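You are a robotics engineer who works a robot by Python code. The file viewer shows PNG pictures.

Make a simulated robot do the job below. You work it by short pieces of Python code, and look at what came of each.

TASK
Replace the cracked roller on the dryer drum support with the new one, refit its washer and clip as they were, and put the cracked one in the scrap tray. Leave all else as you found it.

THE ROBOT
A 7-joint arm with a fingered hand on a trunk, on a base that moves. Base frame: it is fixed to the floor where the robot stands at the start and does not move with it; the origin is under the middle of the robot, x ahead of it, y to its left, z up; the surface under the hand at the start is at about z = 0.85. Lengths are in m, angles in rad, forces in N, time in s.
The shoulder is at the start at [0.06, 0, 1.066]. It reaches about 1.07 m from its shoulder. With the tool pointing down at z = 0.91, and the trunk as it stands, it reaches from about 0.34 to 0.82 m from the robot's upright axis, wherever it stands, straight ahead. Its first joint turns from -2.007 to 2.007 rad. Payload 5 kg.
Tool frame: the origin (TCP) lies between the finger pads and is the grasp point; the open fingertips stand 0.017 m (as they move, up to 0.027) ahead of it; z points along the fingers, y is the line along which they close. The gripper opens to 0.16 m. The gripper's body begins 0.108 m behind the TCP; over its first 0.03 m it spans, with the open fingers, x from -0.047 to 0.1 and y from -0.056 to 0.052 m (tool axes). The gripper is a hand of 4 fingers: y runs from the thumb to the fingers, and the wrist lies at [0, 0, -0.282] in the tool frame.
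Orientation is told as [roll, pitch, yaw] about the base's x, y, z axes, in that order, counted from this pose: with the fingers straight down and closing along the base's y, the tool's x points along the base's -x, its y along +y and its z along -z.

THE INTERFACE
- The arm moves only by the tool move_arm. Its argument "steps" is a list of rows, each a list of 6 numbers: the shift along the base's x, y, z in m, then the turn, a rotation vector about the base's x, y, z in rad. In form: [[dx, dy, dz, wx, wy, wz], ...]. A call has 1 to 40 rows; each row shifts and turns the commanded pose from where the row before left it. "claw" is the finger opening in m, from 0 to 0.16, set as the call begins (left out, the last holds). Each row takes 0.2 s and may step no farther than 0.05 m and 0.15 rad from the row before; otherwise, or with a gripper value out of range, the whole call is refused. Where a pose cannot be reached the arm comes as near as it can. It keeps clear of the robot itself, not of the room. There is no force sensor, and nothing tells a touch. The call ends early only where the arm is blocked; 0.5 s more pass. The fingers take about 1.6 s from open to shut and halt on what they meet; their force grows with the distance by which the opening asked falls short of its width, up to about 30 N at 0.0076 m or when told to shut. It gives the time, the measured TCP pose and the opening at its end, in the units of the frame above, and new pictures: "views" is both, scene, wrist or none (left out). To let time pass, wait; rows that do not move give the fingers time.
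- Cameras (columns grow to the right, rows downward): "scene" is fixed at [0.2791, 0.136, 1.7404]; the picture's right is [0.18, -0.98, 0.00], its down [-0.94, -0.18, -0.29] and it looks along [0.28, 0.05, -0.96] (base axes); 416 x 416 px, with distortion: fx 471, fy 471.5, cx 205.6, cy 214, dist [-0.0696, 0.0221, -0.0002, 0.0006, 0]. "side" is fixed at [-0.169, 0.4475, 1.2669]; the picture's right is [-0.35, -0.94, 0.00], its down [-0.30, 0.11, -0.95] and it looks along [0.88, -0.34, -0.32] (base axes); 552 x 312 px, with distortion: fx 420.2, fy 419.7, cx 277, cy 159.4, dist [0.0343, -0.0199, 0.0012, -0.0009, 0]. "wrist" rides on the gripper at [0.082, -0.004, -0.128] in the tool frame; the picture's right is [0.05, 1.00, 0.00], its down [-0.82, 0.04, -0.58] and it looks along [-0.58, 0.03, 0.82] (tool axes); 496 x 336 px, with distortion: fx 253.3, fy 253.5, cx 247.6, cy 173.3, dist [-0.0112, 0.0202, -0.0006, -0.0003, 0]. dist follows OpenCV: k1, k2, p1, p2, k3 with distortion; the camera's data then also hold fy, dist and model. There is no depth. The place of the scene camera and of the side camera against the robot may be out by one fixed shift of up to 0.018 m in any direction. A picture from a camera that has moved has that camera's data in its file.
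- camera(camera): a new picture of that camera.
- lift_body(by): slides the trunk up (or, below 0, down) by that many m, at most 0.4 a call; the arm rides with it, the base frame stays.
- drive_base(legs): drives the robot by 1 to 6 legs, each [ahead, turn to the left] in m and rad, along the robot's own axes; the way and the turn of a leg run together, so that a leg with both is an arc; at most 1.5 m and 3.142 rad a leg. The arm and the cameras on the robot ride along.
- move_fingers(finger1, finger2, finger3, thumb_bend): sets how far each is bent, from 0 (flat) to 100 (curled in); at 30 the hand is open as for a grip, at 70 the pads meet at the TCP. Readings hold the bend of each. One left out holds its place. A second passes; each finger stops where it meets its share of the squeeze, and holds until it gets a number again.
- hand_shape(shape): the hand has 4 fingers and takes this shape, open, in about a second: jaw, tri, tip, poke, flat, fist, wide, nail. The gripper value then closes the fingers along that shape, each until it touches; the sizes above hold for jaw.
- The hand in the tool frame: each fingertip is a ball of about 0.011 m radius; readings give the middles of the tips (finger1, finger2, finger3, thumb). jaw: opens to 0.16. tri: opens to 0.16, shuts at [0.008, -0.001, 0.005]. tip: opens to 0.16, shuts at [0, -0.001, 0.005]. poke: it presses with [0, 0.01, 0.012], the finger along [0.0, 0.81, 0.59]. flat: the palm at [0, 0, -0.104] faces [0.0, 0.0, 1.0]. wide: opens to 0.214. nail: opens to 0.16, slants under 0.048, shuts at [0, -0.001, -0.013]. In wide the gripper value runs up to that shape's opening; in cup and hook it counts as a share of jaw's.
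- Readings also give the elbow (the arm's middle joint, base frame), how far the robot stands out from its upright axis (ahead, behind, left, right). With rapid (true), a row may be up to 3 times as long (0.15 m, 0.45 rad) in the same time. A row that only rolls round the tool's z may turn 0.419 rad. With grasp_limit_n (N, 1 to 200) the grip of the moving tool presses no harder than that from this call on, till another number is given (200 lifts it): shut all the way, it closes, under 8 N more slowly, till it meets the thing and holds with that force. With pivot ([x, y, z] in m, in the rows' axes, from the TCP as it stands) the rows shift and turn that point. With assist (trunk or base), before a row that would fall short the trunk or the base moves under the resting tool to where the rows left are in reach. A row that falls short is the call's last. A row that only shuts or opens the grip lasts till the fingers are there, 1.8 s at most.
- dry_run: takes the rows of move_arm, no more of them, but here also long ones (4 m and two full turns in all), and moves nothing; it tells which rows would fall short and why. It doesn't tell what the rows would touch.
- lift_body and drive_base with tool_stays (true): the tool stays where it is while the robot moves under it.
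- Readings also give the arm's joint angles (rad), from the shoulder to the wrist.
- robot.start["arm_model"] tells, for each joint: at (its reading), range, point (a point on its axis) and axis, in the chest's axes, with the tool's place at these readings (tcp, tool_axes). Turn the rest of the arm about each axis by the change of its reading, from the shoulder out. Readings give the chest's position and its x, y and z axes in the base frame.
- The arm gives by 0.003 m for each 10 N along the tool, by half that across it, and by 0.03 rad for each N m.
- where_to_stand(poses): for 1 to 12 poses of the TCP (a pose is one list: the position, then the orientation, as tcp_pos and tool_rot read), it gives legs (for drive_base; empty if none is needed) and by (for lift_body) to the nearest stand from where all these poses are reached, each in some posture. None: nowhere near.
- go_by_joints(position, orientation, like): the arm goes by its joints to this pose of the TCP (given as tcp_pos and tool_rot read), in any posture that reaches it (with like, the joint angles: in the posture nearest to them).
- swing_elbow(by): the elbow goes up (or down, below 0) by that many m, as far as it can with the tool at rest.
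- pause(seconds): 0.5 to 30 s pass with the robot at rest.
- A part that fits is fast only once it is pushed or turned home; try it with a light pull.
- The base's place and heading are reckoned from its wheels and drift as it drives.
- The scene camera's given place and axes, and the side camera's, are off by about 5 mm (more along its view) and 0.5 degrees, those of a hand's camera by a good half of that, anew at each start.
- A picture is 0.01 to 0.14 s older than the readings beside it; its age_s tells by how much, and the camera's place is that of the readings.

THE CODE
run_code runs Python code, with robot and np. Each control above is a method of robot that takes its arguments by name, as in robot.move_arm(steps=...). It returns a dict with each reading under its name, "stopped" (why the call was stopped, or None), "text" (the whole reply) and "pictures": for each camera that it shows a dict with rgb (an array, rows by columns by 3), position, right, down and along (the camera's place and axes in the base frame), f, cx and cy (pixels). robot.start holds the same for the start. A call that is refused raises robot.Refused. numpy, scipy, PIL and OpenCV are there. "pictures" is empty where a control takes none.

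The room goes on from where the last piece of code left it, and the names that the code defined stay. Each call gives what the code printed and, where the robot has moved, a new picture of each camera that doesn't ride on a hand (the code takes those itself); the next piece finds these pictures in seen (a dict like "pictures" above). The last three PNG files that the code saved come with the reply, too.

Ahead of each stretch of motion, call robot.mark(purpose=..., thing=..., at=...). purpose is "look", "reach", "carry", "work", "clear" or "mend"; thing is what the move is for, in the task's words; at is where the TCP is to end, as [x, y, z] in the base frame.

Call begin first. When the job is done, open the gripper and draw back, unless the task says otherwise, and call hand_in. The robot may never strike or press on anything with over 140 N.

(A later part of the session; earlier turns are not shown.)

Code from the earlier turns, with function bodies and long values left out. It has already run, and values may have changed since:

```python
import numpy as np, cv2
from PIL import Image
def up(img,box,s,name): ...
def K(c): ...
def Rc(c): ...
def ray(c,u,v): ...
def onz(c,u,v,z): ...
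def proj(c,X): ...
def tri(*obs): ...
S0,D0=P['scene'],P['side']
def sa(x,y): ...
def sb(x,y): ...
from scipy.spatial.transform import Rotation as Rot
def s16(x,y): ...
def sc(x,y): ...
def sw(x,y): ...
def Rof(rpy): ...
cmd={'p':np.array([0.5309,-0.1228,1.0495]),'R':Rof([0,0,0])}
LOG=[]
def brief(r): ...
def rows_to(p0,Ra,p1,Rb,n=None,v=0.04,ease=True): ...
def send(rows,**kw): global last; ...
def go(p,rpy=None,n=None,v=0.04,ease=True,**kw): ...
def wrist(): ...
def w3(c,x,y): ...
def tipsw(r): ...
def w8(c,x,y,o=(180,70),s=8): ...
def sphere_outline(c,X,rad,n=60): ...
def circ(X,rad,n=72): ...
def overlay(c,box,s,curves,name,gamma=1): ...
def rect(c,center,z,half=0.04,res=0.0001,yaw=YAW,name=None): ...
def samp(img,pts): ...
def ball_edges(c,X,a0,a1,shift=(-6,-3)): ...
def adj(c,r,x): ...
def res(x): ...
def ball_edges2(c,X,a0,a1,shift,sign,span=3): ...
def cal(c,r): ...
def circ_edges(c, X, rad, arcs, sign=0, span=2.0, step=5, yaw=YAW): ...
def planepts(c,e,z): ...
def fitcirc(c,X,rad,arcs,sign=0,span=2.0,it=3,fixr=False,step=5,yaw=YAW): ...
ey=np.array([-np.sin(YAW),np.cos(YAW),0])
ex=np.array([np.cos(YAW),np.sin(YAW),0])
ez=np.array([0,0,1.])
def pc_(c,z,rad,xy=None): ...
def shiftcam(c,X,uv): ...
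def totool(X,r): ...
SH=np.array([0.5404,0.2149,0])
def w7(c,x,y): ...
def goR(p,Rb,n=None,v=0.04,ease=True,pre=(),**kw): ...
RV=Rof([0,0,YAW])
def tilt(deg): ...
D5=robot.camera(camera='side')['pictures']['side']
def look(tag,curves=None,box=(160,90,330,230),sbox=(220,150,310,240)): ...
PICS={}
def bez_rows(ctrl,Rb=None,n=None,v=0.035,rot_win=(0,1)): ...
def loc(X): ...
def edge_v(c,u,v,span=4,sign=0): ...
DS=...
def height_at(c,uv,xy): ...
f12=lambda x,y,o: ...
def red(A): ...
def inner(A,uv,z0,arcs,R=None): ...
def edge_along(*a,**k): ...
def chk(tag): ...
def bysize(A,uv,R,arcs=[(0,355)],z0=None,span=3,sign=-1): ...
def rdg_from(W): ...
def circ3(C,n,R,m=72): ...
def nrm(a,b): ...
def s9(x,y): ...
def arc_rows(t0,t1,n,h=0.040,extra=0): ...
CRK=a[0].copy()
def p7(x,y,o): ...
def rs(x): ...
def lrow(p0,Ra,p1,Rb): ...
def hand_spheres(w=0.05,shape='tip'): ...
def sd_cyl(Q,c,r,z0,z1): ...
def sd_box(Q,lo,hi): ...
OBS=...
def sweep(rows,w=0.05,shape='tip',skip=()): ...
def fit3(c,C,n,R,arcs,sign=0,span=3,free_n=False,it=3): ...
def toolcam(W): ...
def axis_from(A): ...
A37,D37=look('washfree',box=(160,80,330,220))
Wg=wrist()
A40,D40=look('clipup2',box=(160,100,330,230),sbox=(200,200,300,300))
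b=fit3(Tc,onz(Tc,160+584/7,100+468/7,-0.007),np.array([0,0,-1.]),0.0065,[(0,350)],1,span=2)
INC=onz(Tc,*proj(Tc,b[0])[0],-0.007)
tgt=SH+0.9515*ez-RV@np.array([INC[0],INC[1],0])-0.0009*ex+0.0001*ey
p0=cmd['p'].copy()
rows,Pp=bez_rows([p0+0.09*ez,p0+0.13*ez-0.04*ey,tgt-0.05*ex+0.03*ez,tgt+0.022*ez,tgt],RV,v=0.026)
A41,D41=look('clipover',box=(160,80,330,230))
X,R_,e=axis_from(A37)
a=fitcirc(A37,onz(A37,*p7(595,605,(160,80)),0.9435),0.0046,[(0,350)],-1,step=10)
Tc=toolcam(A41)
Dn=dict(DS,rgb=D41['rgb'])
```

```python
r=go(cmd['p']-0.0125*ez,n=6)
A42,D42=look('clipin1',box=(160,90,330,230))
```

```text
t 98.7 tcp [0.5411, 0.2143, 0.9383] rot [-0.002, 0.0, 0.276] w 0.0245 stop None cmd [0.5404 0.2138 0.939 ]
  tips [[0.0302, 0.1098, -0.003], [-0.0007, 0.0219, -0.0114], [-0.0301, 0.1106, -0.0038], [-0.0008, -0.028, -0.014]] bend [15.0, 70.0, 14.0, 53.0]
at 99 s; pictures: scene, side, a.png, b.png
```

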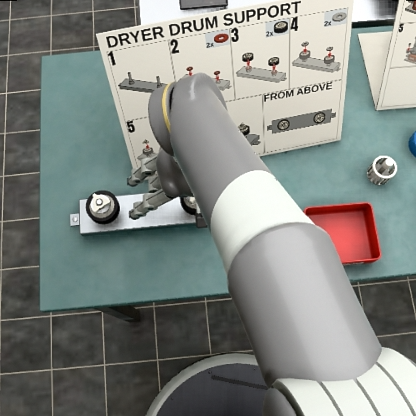

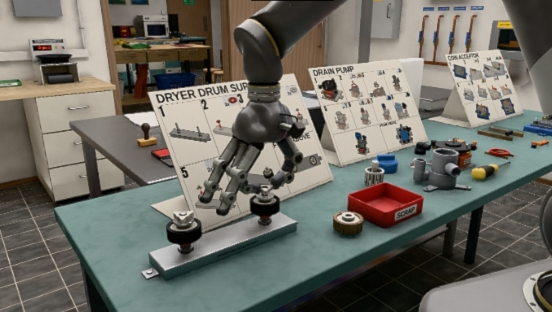

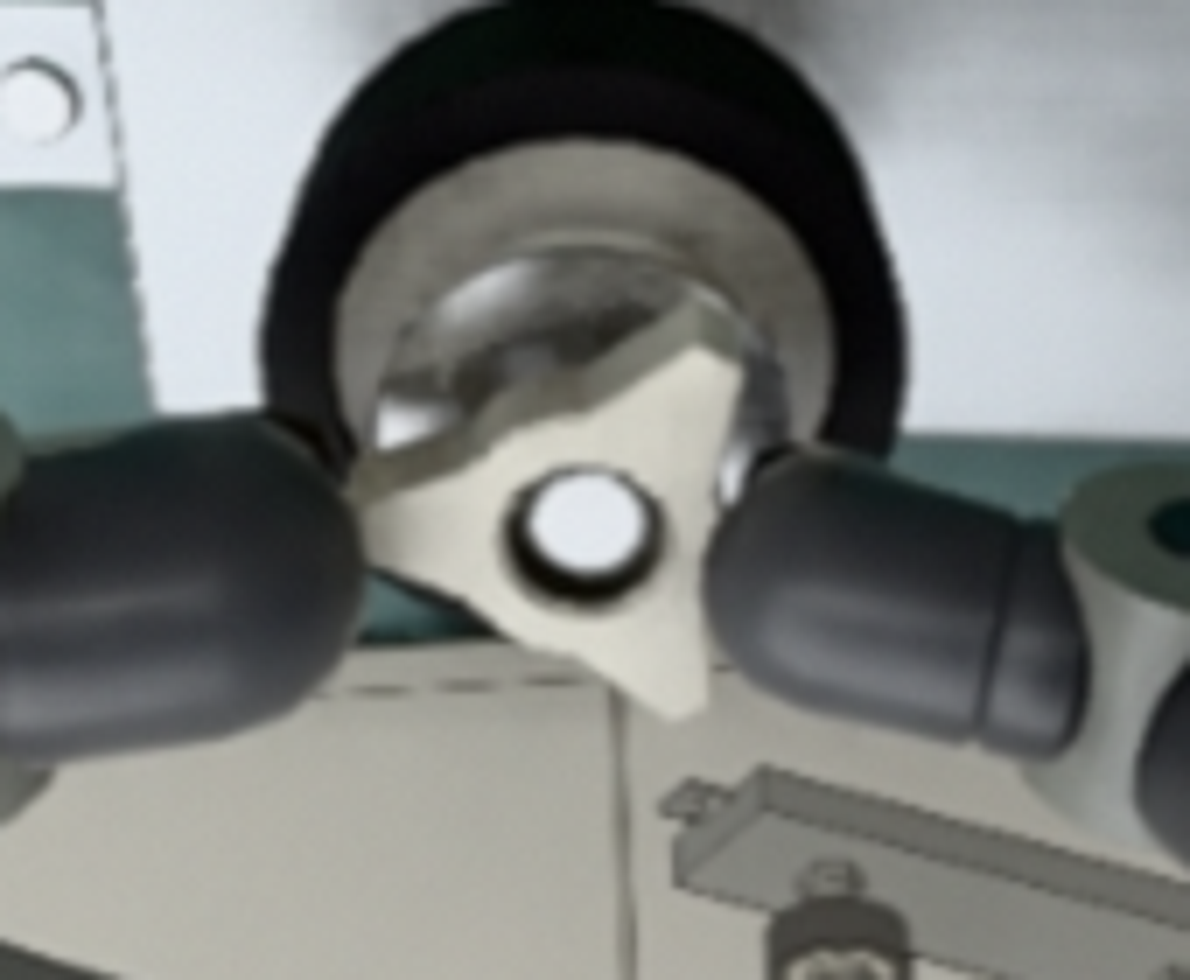

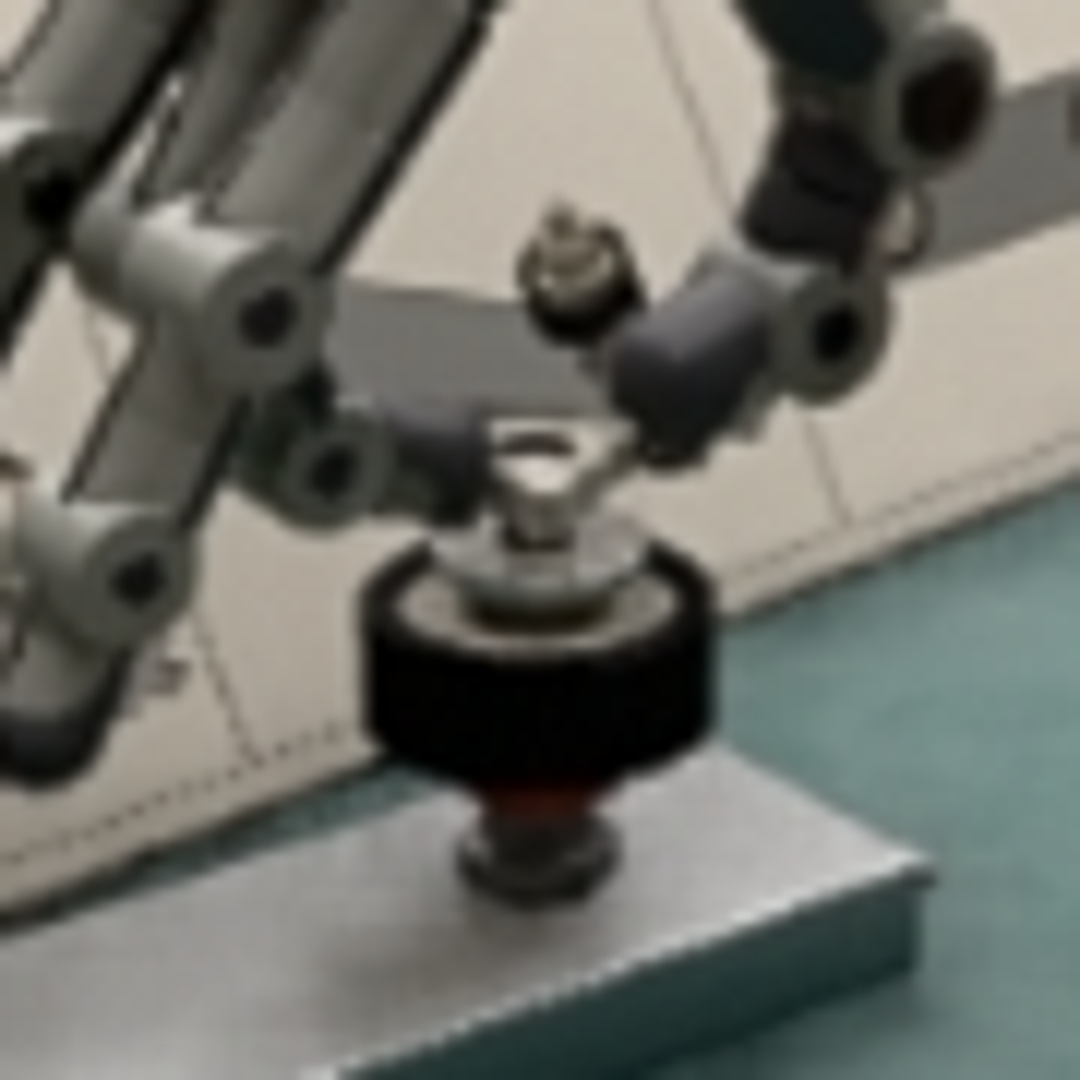

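```python
robot.mark(purpose='work',thing='clip',at=[float(x) for x in cmd['p']-0.0085*ez])
r=send([[0,0,-d,0,0,0] for d in (0.0015,0.002,0.002,0.0015,0.001,0.0005,0)],grasp_limit_n=10)
A43,D43=look('clipin2',box=(160,90,330,230))
up(D5['rgb'],(220,150,310,240),12,'c.png')
```

```text
t 100.6 tcp [0.5419, 0.2147, 0.9307] rot [-0.003, -0.002, 0.276] w 0.0238 stop None cmd [0.5404 0.2138 0.9305]
  tips [[0.0299, 0.0976, 0.0023], [-0.0002, 0.0209, -0.0117], [-0.0304, 0.0975, 0.0025], [-0.0003, -0.0255, -0.0145]] bend [25.0, 70.0, 25.0, 53.0]
at 101 s; pictures: scene, side, a.png, b.png, c.png
```

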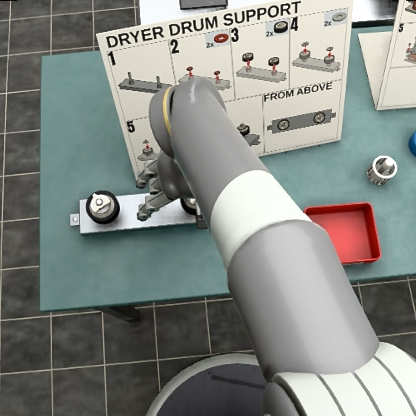

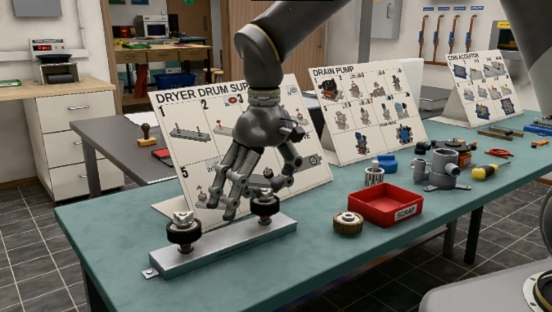

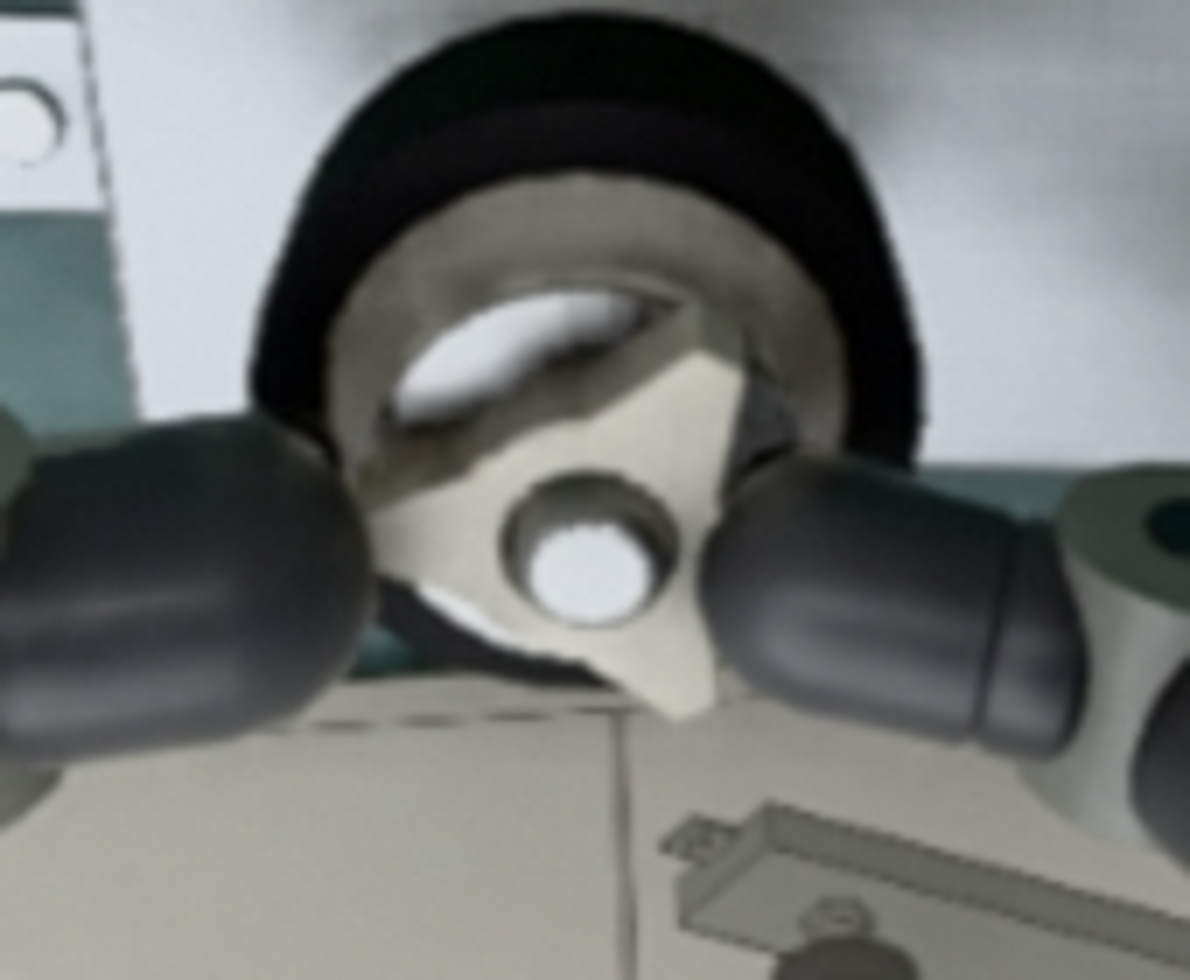

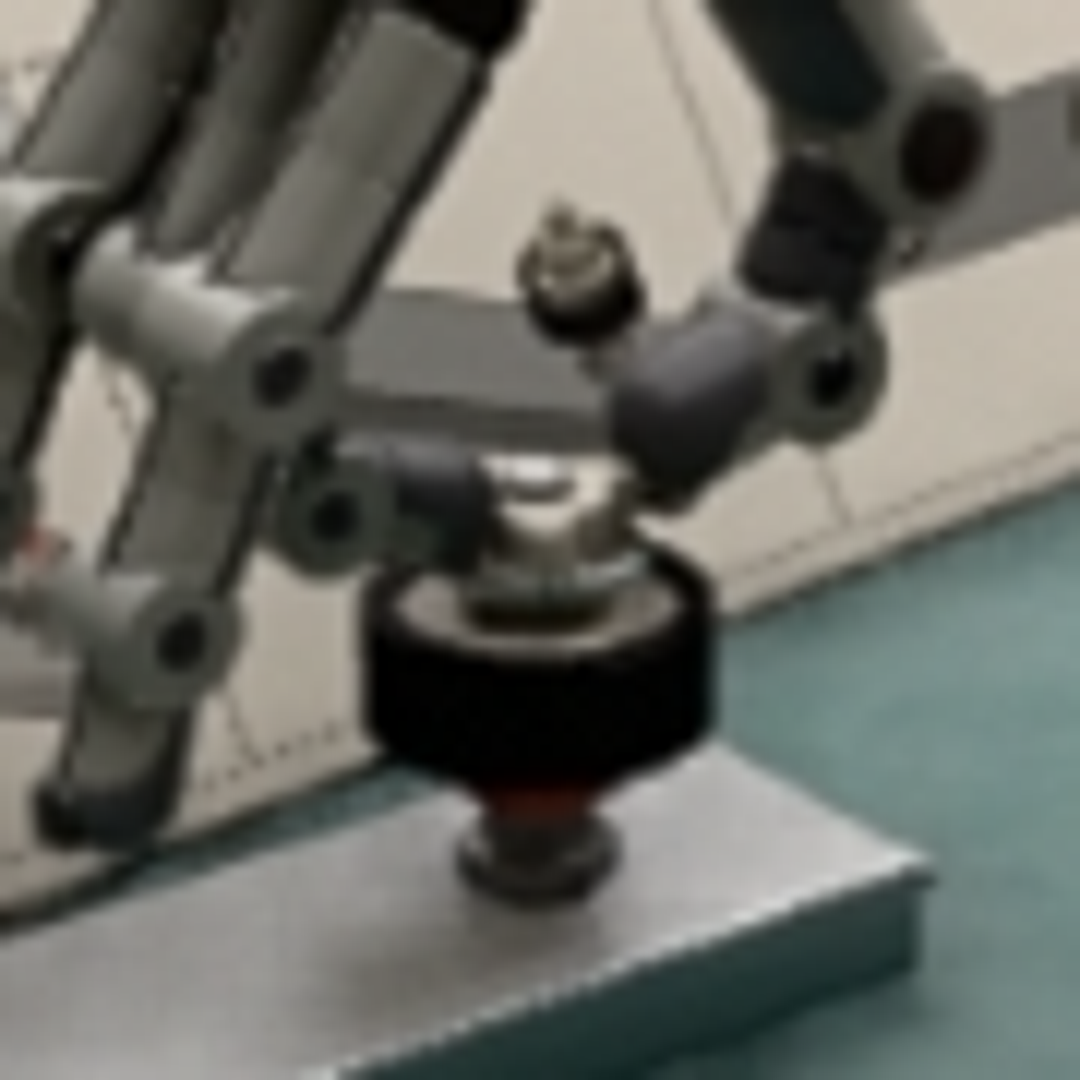

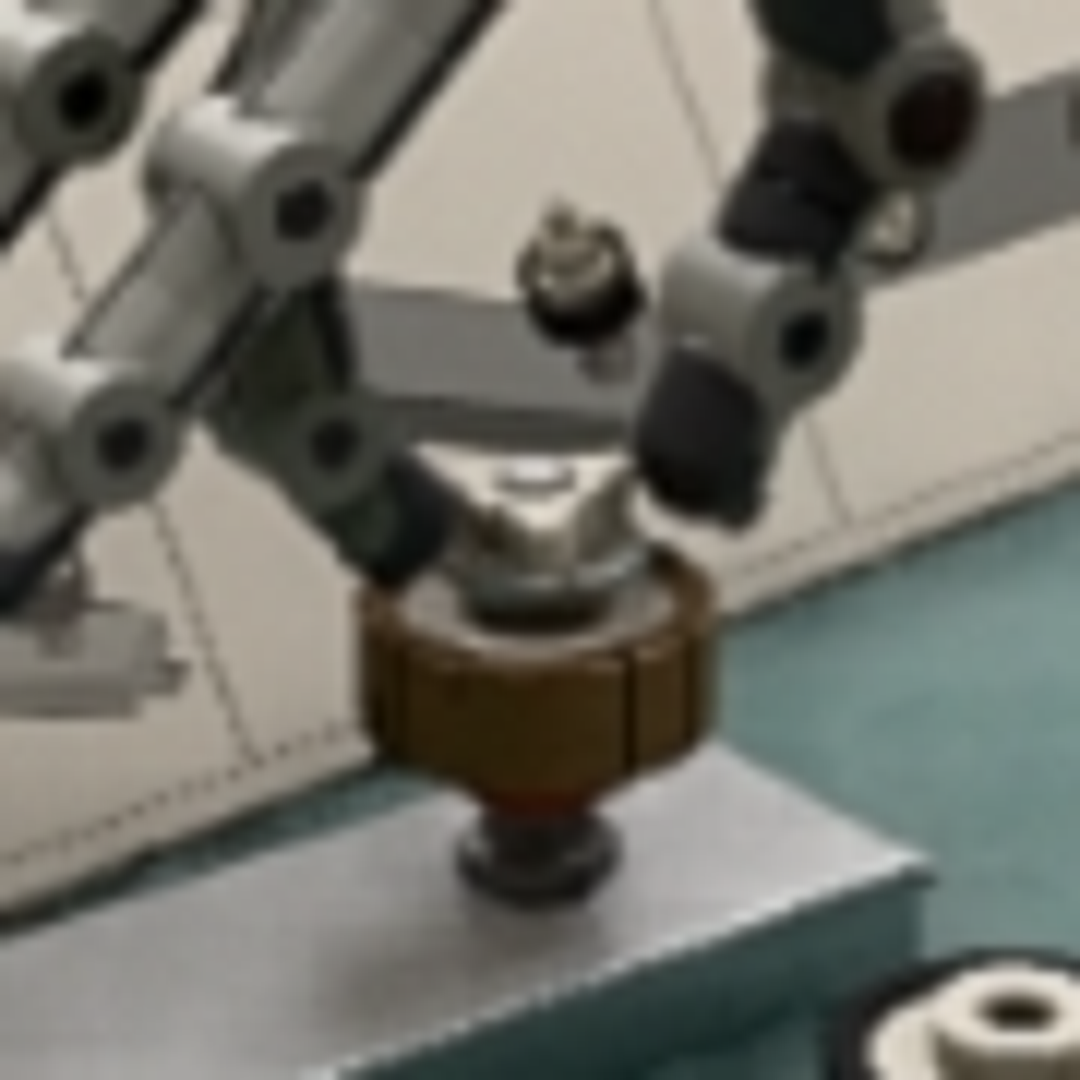

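```python
robot.mark(purpose='work',thing='clip',at=[0.5404,0.2138,0.9283])
r=send([[0,0,-0.0011,0,0,0],[0,0,-0.0011,0,0,0]])
A,D=look('clipin3')
a=np.hstack([np.array(Image.fromarray(x).crop((220,150,310,240)).resize((540,540),Image.BICUBIC)) for x in (D0['rgb'],PICS['clipin2'][2]['rgb'],D['rgb'])])
Image.fromarray(a).save('c.png')
print(r['fingertips'],r['bend'])
```

```text
t 101.4 tcp [0.5422, 0.2147, 0.9303] rot [-0.003, -0.003, 0.276] w 0.0235 stop None cmd [0.5404 0.2138 0.9283]
  tips [[0.0298, 0.0953, 0.0042], [-0.0002, 0.0209, -0.0117], [-0.0302, 0.0952, 0.0053], [-0.0003, -0.0255, -0.0145]] bend [26.0, 70.0, 27.0, 54.0]
[[0.0298, 0.0953, 0.0042], [-0.0002, 0.0209, -0.0117], [-0.0302, 0.0952, 0.0053], [-0.0003, -0.0255, -0.0145]] [26.0, 70.0, 27.0, 54.0]
at 101 s; pictures: scene, side, a.png, b.png, c.png
```

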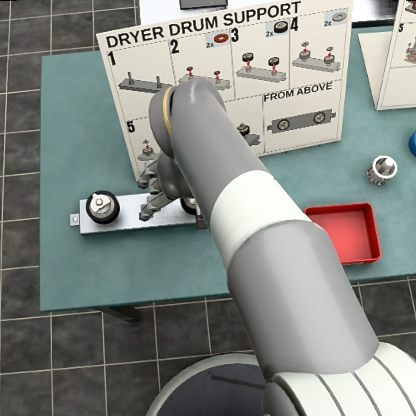

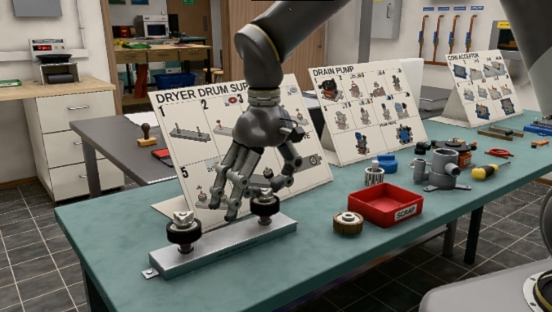

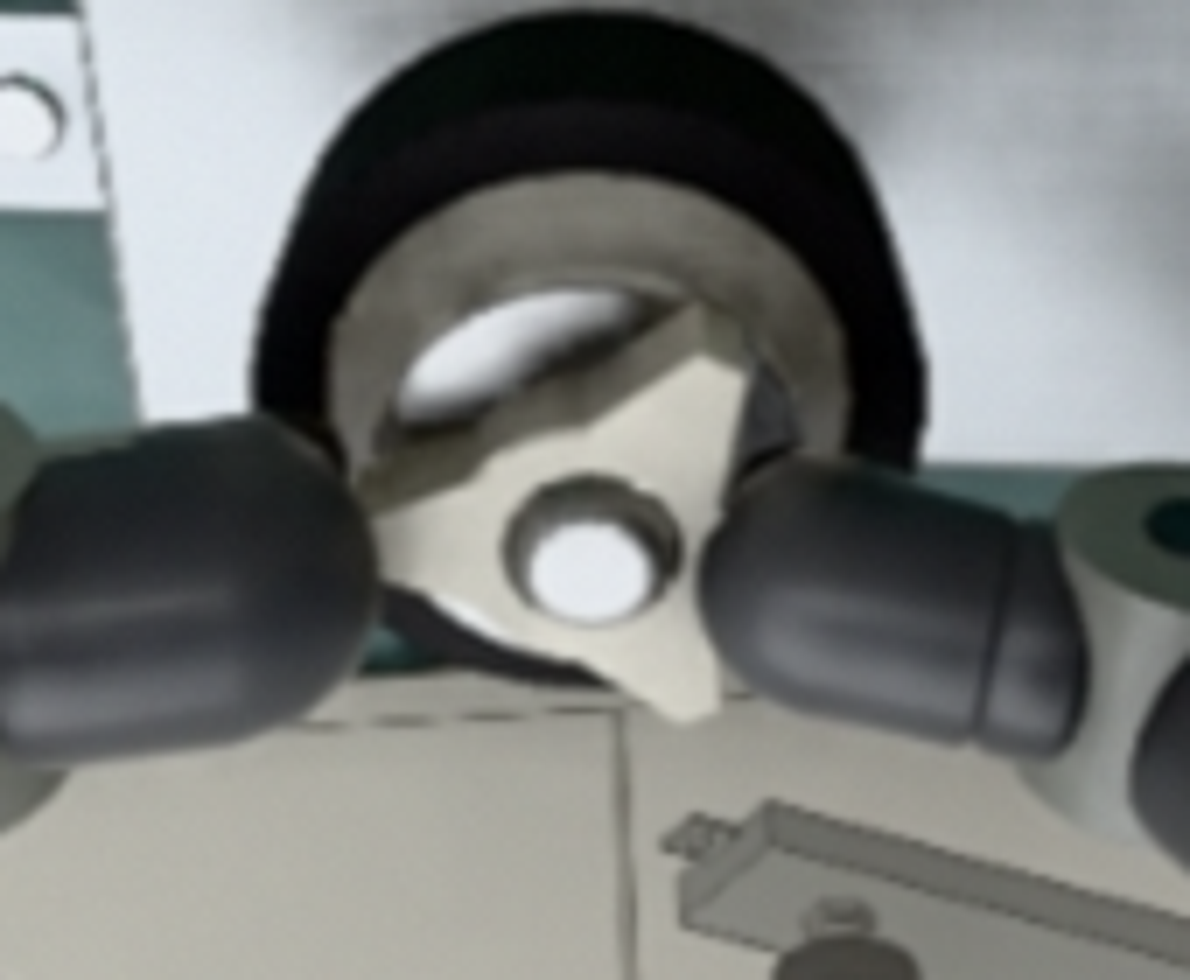

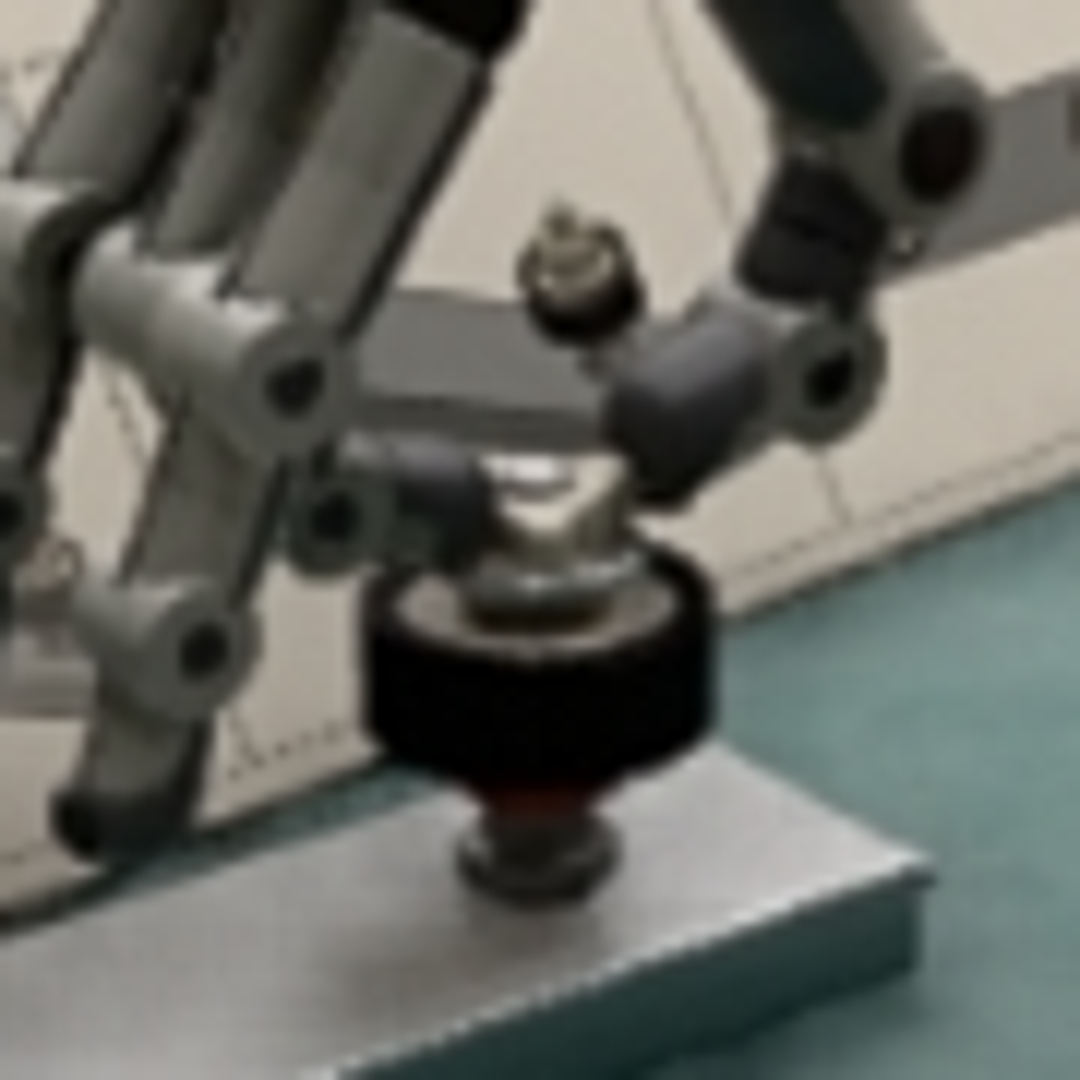

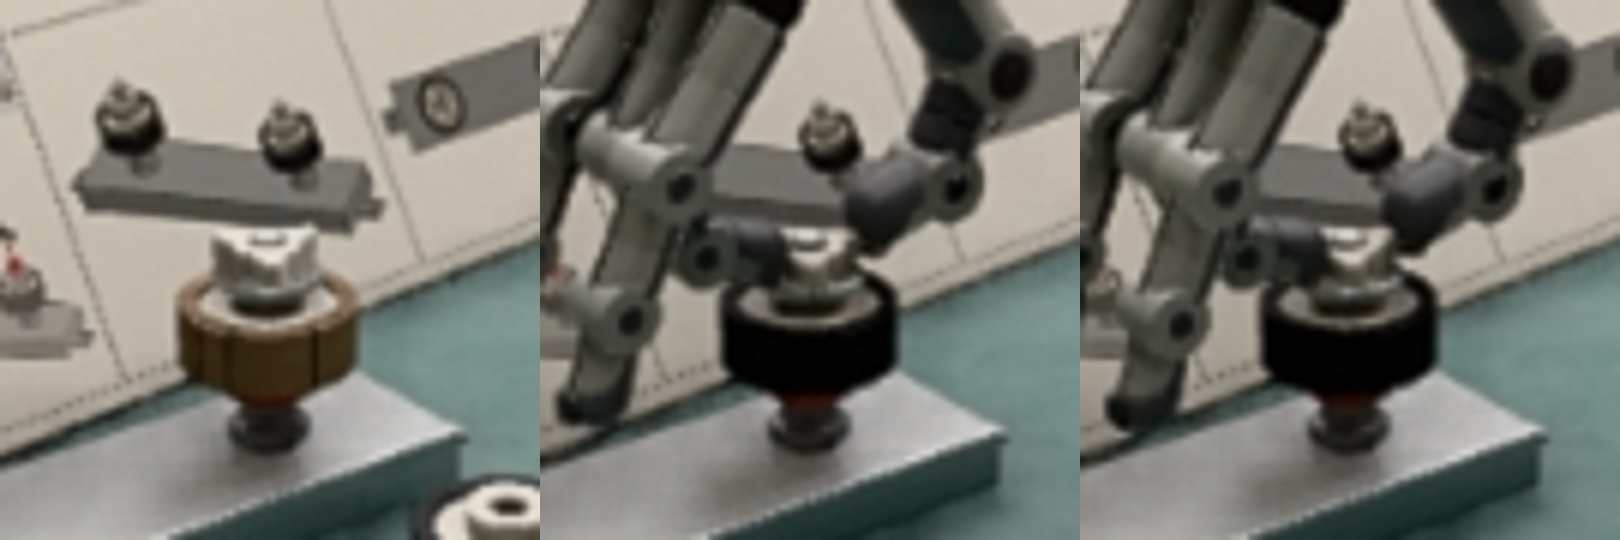

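```python
for i,r in enumerate(LOG[:10]): print(i,r['t'],r['tcp_pos'],r['gripper_width'],r['shape'],r['stopped'])
for k in ['clipgrip','clipup','clipover','clipin1','clipin2','clipin3']:
    print(k,PICS[k][3]['t'],PICS[k][3]['tcp_pos'],PICS[k][4]['p'])
box=(248,180,282,210)
ims=[D0['rgb'],PICS['clipgrip'][2]['rgb'],PICS['clipin2'][2]['rgb'],PICS['clipin3'][2]['rgb']]
a=np.hstack([np.array(Image.fromarray(x).crop(box).resize((34*12,30*12),Image.BICUBIC)) for x in ims])
a[::48,:,0]=255
Image.fromarray(a).save('c.png')
for x in ims: print(np.round(x[184:204,264:268].mean((1,2))).astype(int))
```

```text
0 3.4 [0.5307, 0.1288, 1.0208] 0.0885 tip None
1 4.7 [0.5363, 0.2095, 0.9859] 0.0686 tip None
2 6.2 [0.538, 0.2087, 0.9543] 0.0476 tip None
3 7.0 [0.5406, 0.2127, 0.949] 0.0476 tip None
4 8.9 [0.5412, 0.2158, 0.9537] 0.0214 tip None
5 10.8 [0.5435, 0.2129, 0.9448] 0.0382 tip None
6 11.8 [0.5436, 0.2126, 0.9448] 0.025 tip None
7 14.1 [0.543, 0.2122, 0.9678] 0.0249 tip None
8 16.7 [0.4225, 0.2601, 0.8698] 0.0249 tip None
9 17.1 [0.4219, 0.2601, 0.869] 0.0251 tip None
clipgrip 11.8 [0.5436, 0.2126, 0.9448] [0.5425 0.2129 0.9447]
clipup 14.1 [0.543, 0.2122, 0.9678] [0.5425 0.2129 0.9697]
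clipover 97.2 [0.5421, 0.2127, 0.9508] [0.5404 0.2138 0.9515]
clipin1 98.7 [0.5411, 0.2143, 0.9383] [0.5404 0.2138 0.939 ]
clipin2 100.6 [0.5419, 0.2147, 0.9307] [0.5404 0.2138 0.9305]
clipin3 101.4 [0.5422, 0.2147, 0.9303] [0.5404 0.2138 0.9283]
[ 76  70  66  91 198 190 138 201 216 200 135  98  95 104 137  82  42  21
  44 130]
[ 69  63  60  79 174 173 117 169 200 178 118  88  80  82 102  72  35  16
  34 100]
[ 70  64  61  78 171 182 105  97 182 170 115  79  73  73  77  53  28  13
  34  98]
[ 70  64  61  77 169 177 114 136 188 170 109  74  72  83 115  68  31  15
  34  94]
at 101 s; pictures: c.png
```

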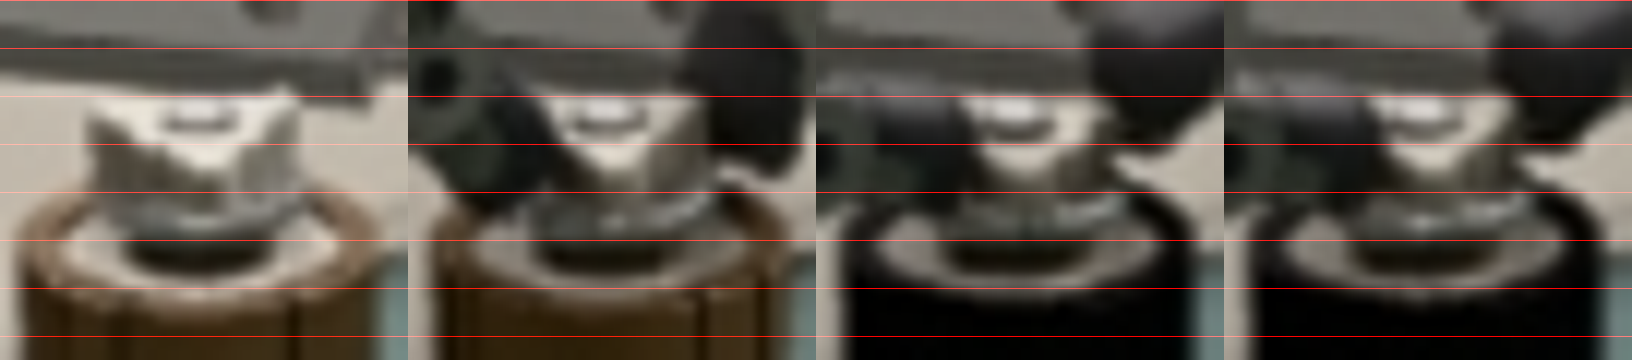

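```python
robot.mark(purpose='work',thing='clip',at=[0.5404,0.2138,0.9335])
r=send([[0,0,-0.002,0,0,0]])
A1,D1=look('clipin4')
r=send([[0,0,0.0036,0,0,0],[0,0,0.0036,0,0,0]])
A2,D2=look('clippull')
bx=(205,125,285,205)
a=np.hstack([np.array(Image.fromarray(PICS[k][0]['rgb']).crop(bx).resize((560,560),Image.BICUBIC)) for k in ('clipin3','clipin4','clippull')])
Image.fromarray(a).save('a.png')
box=(248,180,282,210)
ims=[D0['rgb']]+[PICS[k][2]['rgb'] for k in ('clipin3','clipin4','clippull')]
a=np.hstack([np.array(Image.fromarray(x).crop(box).resize((34*12,30*12),Image.BICUBIC)) for x in ims])
a[::48,:,0]=255
Image.fromarray(a).save('b.png')
```

```text
t 101.8 tcp [0.5413, 0.2129, 0.9302] rot [-0.003, -0.003, 0.276] w 0.0242 stop None cmd [0.5404 0.2138 0.9263]
  tips [[0.0298, 0.0953, 0.0042], [-0.0002, 0.0209, -0.0117], [-0.0302, 0.0952, 0.0053], [0.0008, -0.0251, -0.0147]] bend [26.0, 71.0, 27.0, 53.0]
t 102.4 tcp [0.5414, 0.2146, 0.9331] rot [-0.003, -0.001, 0.276] w 0.023 stop None cmd [0.5404 0.2138 0.9335]
  tips [[0.0298, 0.0953, 0.0042], [-0.0002, 0.0209, -0.0117], [-0.0302, 0.0952, 0.0053], [0.0005, -0.026, -0.0137]] bend [26.0, 71.0, 27.0, 54.0]
at 102 s; pictures: scene, side, a.png, b.png
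```

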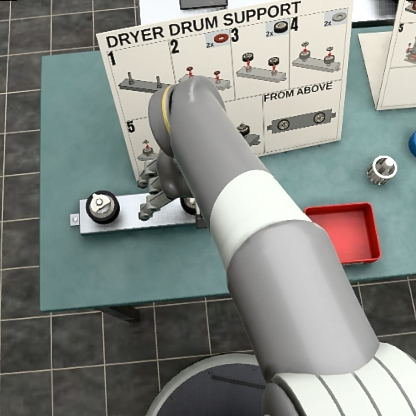

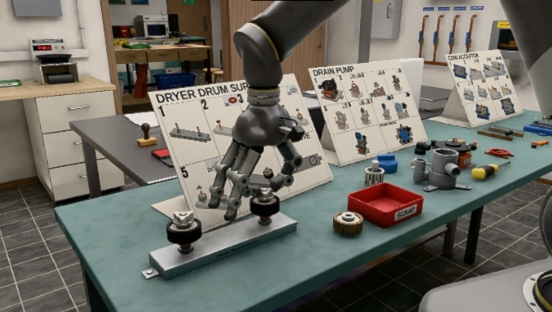

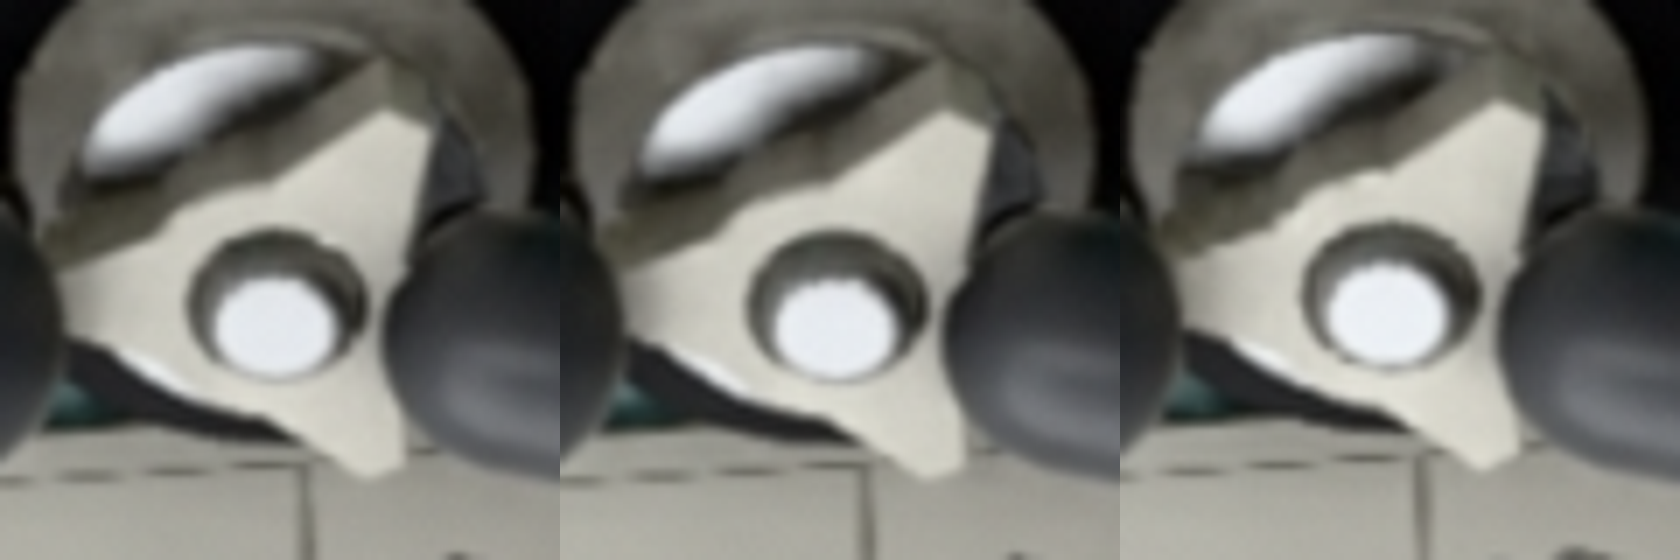

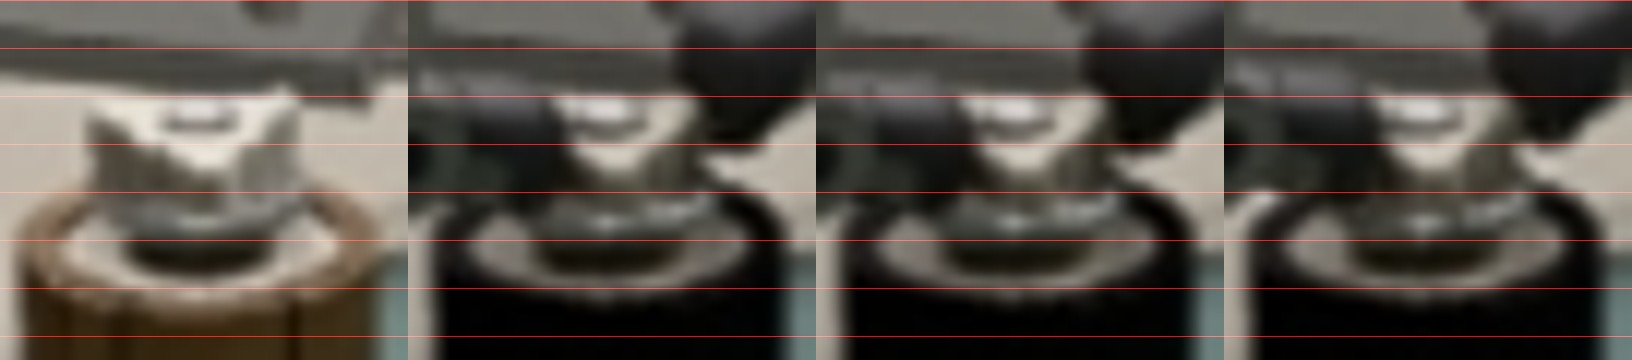

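```python
robot.mark(purpose='work',thing='clip',at=[0.5404,0.2138,0.9353])
r=send([[0,0,0.0018,0,0,0]])
A2,D2=look('clippull2')
bx=(205,125,285,205)
a=np.hstack([np.array(Image.fromarray(PICS[k][0]['rgb']).crop(bx).resize((560,560),Image.BICUBIC)) for k in ('clipin4','clippull','clippull2')])
Image.fromarray(a).save('a.png')
box=(248,180,282,210)
ims=[D0['rgb']]+[PICS[k][2]['rgb'] for k in ('clipin4','clippull','clippull2')]
a=np.hstack([np.array(Image.fromarray(x).crop(box).resize((34*12,30*12),Image.BICUBIC)) for x in ims])
a[::48,:,0]=255
Image.fromarray(a).save('b.png')
```

```text
t 103.1 tcp [0.5411, 0.215, 0.9338] rot [-0.003, -0.001, 0.276] w 0.0215 stop None cmd [0.5404 0.2138 0.9353]
  tips [[0.0297, 0.0937, 0.0057], [0.0002, 0.0196, -0.0117], [-0.0302, 0.0952, 0.0053], [0.0005, -0.026, -0.0137]] bend [27.0, 71.0, 27.0, 54.0]
at 103 s; pictures: scene, side, a.png, b.png
```

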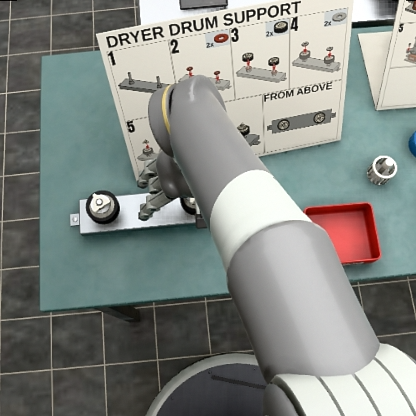

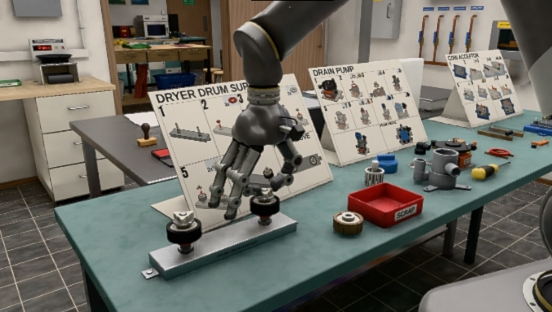

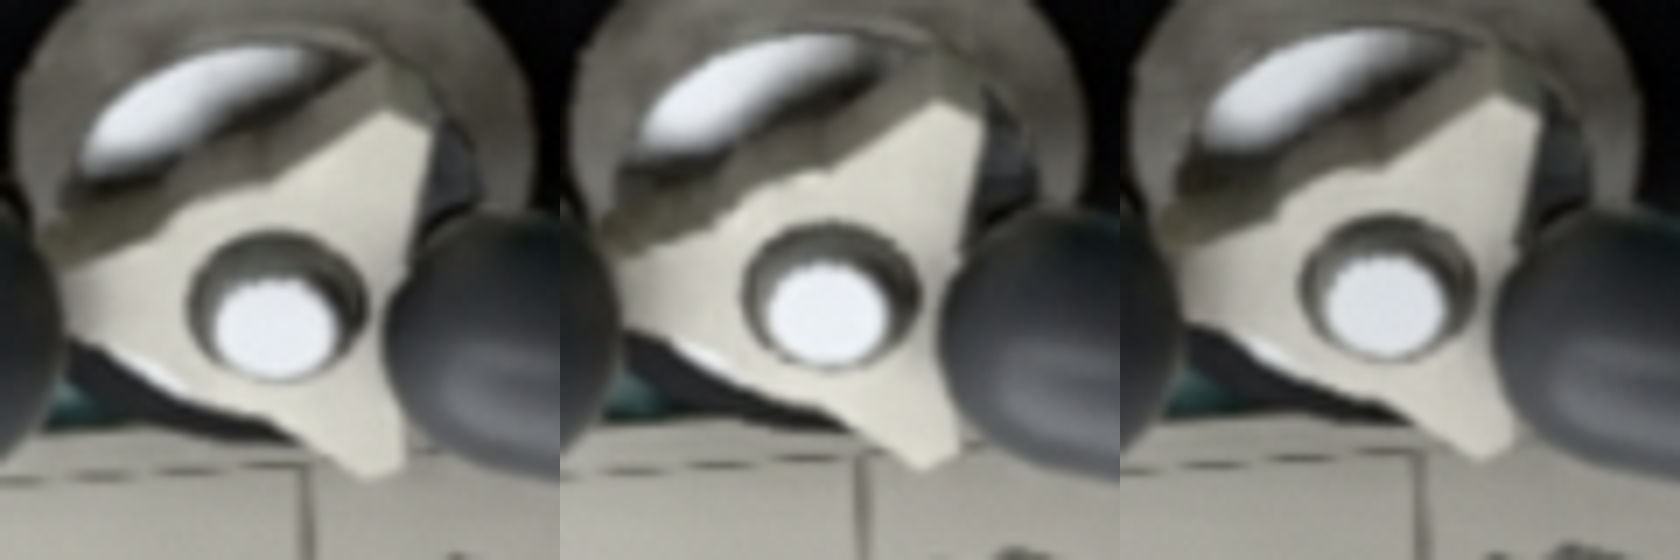

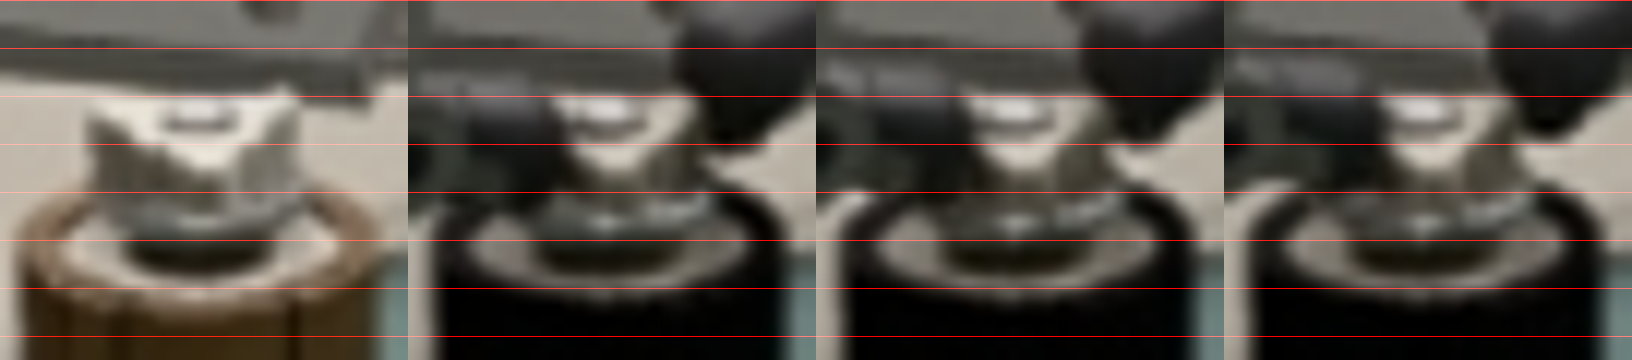

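```python
print(CRK, loc(CRK) if np.ndim(CRK)==1 and len(CRK)==3 else None)
def P(a,b,z): 
    p=np.array(SH,float).copy(); p=p+a*ex+b*ey; p[2]=z; return p
def Ry(deg): return Rot.from_euler('z',deg,degrees=True).as_matrix()@RV
def clr(p,R,w,shape,skip=('washer','crk')):
    S=hand_spheres(w,shape); Q=loc(p+S[:,:3]@R.T)
    return {nm:round(float((fn(Q)-S[:,3]).min()),4) for nm,fn in OBS.items() if nm not in skip and (fn(Q)-S[:,3]).min()<0.03}
for th in (0,15,30,45,60):
    print(th,'pick',clr(P(-0.093,-0.138,0.873),Ry(th),0.078,'tip'))
    for (a,b) in ((-0.081,-0.274),(-0.081,-0.268),(-0.085,-0.268)):
        print('    put',a,b,clr(P(a,b,0.876),Ry(th),0.07,'tip'),clr(P(a,b,0.876),Ry(th),0.07,'jaw'))
D=robot.camera(camera='side')['pictures']['side']; up(D['rgb'],(320,170,440,245),10,'b.png')
S_=robot.camera(camera='scene')['pictures']['scene']; up(S_['rgb'],(270,140,416,290),7,'a.png')
for k in ('crackdown','crackfree','rollergrip','newgrip'): print(k,PICS[k][3]['tcp_pos'],PICS[k][3]['gripper_width'],PICS[k][3]['shape'],PICS[k][3]['fingertips'])
```

```text
[0.4886 0.0558 0.8765] [[-0.0937 -0.1386  0.8765]]
0 pick {'table': 0.002, 'bar': 0.0181, 'new': 0.0205, 'tray': -0.0054}
    put -0.081 -0.274 {'table': 0.005, 'tray': -0.0315} {'table': 0.005, 'tray': -0.0315}
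    put -0.081 -0.268 {'table': 0.005, 'tray': -0.0315} {'table': 0.005, 'tray': -0.0315}
    put -0.085 -0.268 {'table': 0.005, 'tray': -0.0315} {'table': 0.005, 'tray': -0.0315}
15 pick {'table': 0.002, 'tray': -0.0037}
    put -0.081 -0.274 {'table': 0.005, 'tray': -0.0315} {'table': 0.005, 'tray': -0.0315}
    put -0.081 -0.268 {'table': 0.005, 'tray': -0.0315} {'table': 0.005, 'tray': -0.0315}
    put -0.085 -0.268 {'table': 0.005, 'tray': -0.0315} {'table': 0.005, 'tray': -0.0315}
30 pick {'table': 0.002, 'tray': 0.0017}
    put -0.081 -0.274 {'table': 0.005, 'tray': -0.0315} {'table': 0.005, 'tray': -0.0315}
    put -0.081 -0.268 {'table': 0.005, 'tray': -0.034} {'table': 0.005, 'tray': -0.034}
    put -0.085 -0.268 {'table': 0.005, 'tray': -0.034} {'table': 0.005, 'tray': -0.034}
45 pick {'table': 0.002, 'tray': 0.0108}
    put -0.081 -0.274 {'table': 0.005, 'tray': -0.0315} {'table': 0.005, 'tray': -0.0315}
    put -0.081 -0.268 {'table': 0.005, 'tray': -0.0315} {'table': 0.005, 'tray': -0.0315}
    put -0.085 -0.268 {'table': 0.005, 'tray': -0.0331} {'table': 0.005, 'tray': -0.0331}
60 pick {'table': 0.002, 'tray': 0.0228}
    put -0.081 -0.274 {'table': 0.005, 'tray': -0.0315} {'table': 0.005, 'tray': -0.0315}
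    put -0.081 -0.268 {'table': 0.005, 'tray': -0.0315} {'table': 0.005, 'tray': -0.0315}
    put -0.085 -0.268 {'table': 0.005, 'tray': -0.03} {'table': 0.005, 'tray': -0.03}
crackdown [0.4917, 0.0598, 0.8744] 0.043 jaw [[0.0296, 0.0253, 0.0064], [0.0002, 0.0371, 0.0062], [-0.0303, 0.0171, 0.0067], [-0.0005, -0.0393, 0.0047]]
crackfree [0.4923, 0.057, 0.8721] 0.0762 jaw [[0.0307, 0.0482, 0.0072], [0.0005, 0.0489, 0.006], [-0.0303, 0.0464, 0.0074], [-0.0002, -0.0512, 0.0039]]
rollergrip [0.5422, 0.2168, 0.9174] 0.0484 jaw [[0.0291, 0.028, 0.0077], [-0.0001, 0.0402, 0.0068], [-0.0301, 0.0242, 0.0062], [-0.0002, -0.0425, 0.0041]]
newgrip [0.449, 0.1692, 0.8726] 0.046 jaw [[0.0302, 0.0226, 0.0075], [0.0002, 0.0403, 0.0069], [-0.0303, 0.0247, 0.0073], [-0.0004, -0.0416, 0.0041]]
at 103 s; pictures: b.png, a.png
```

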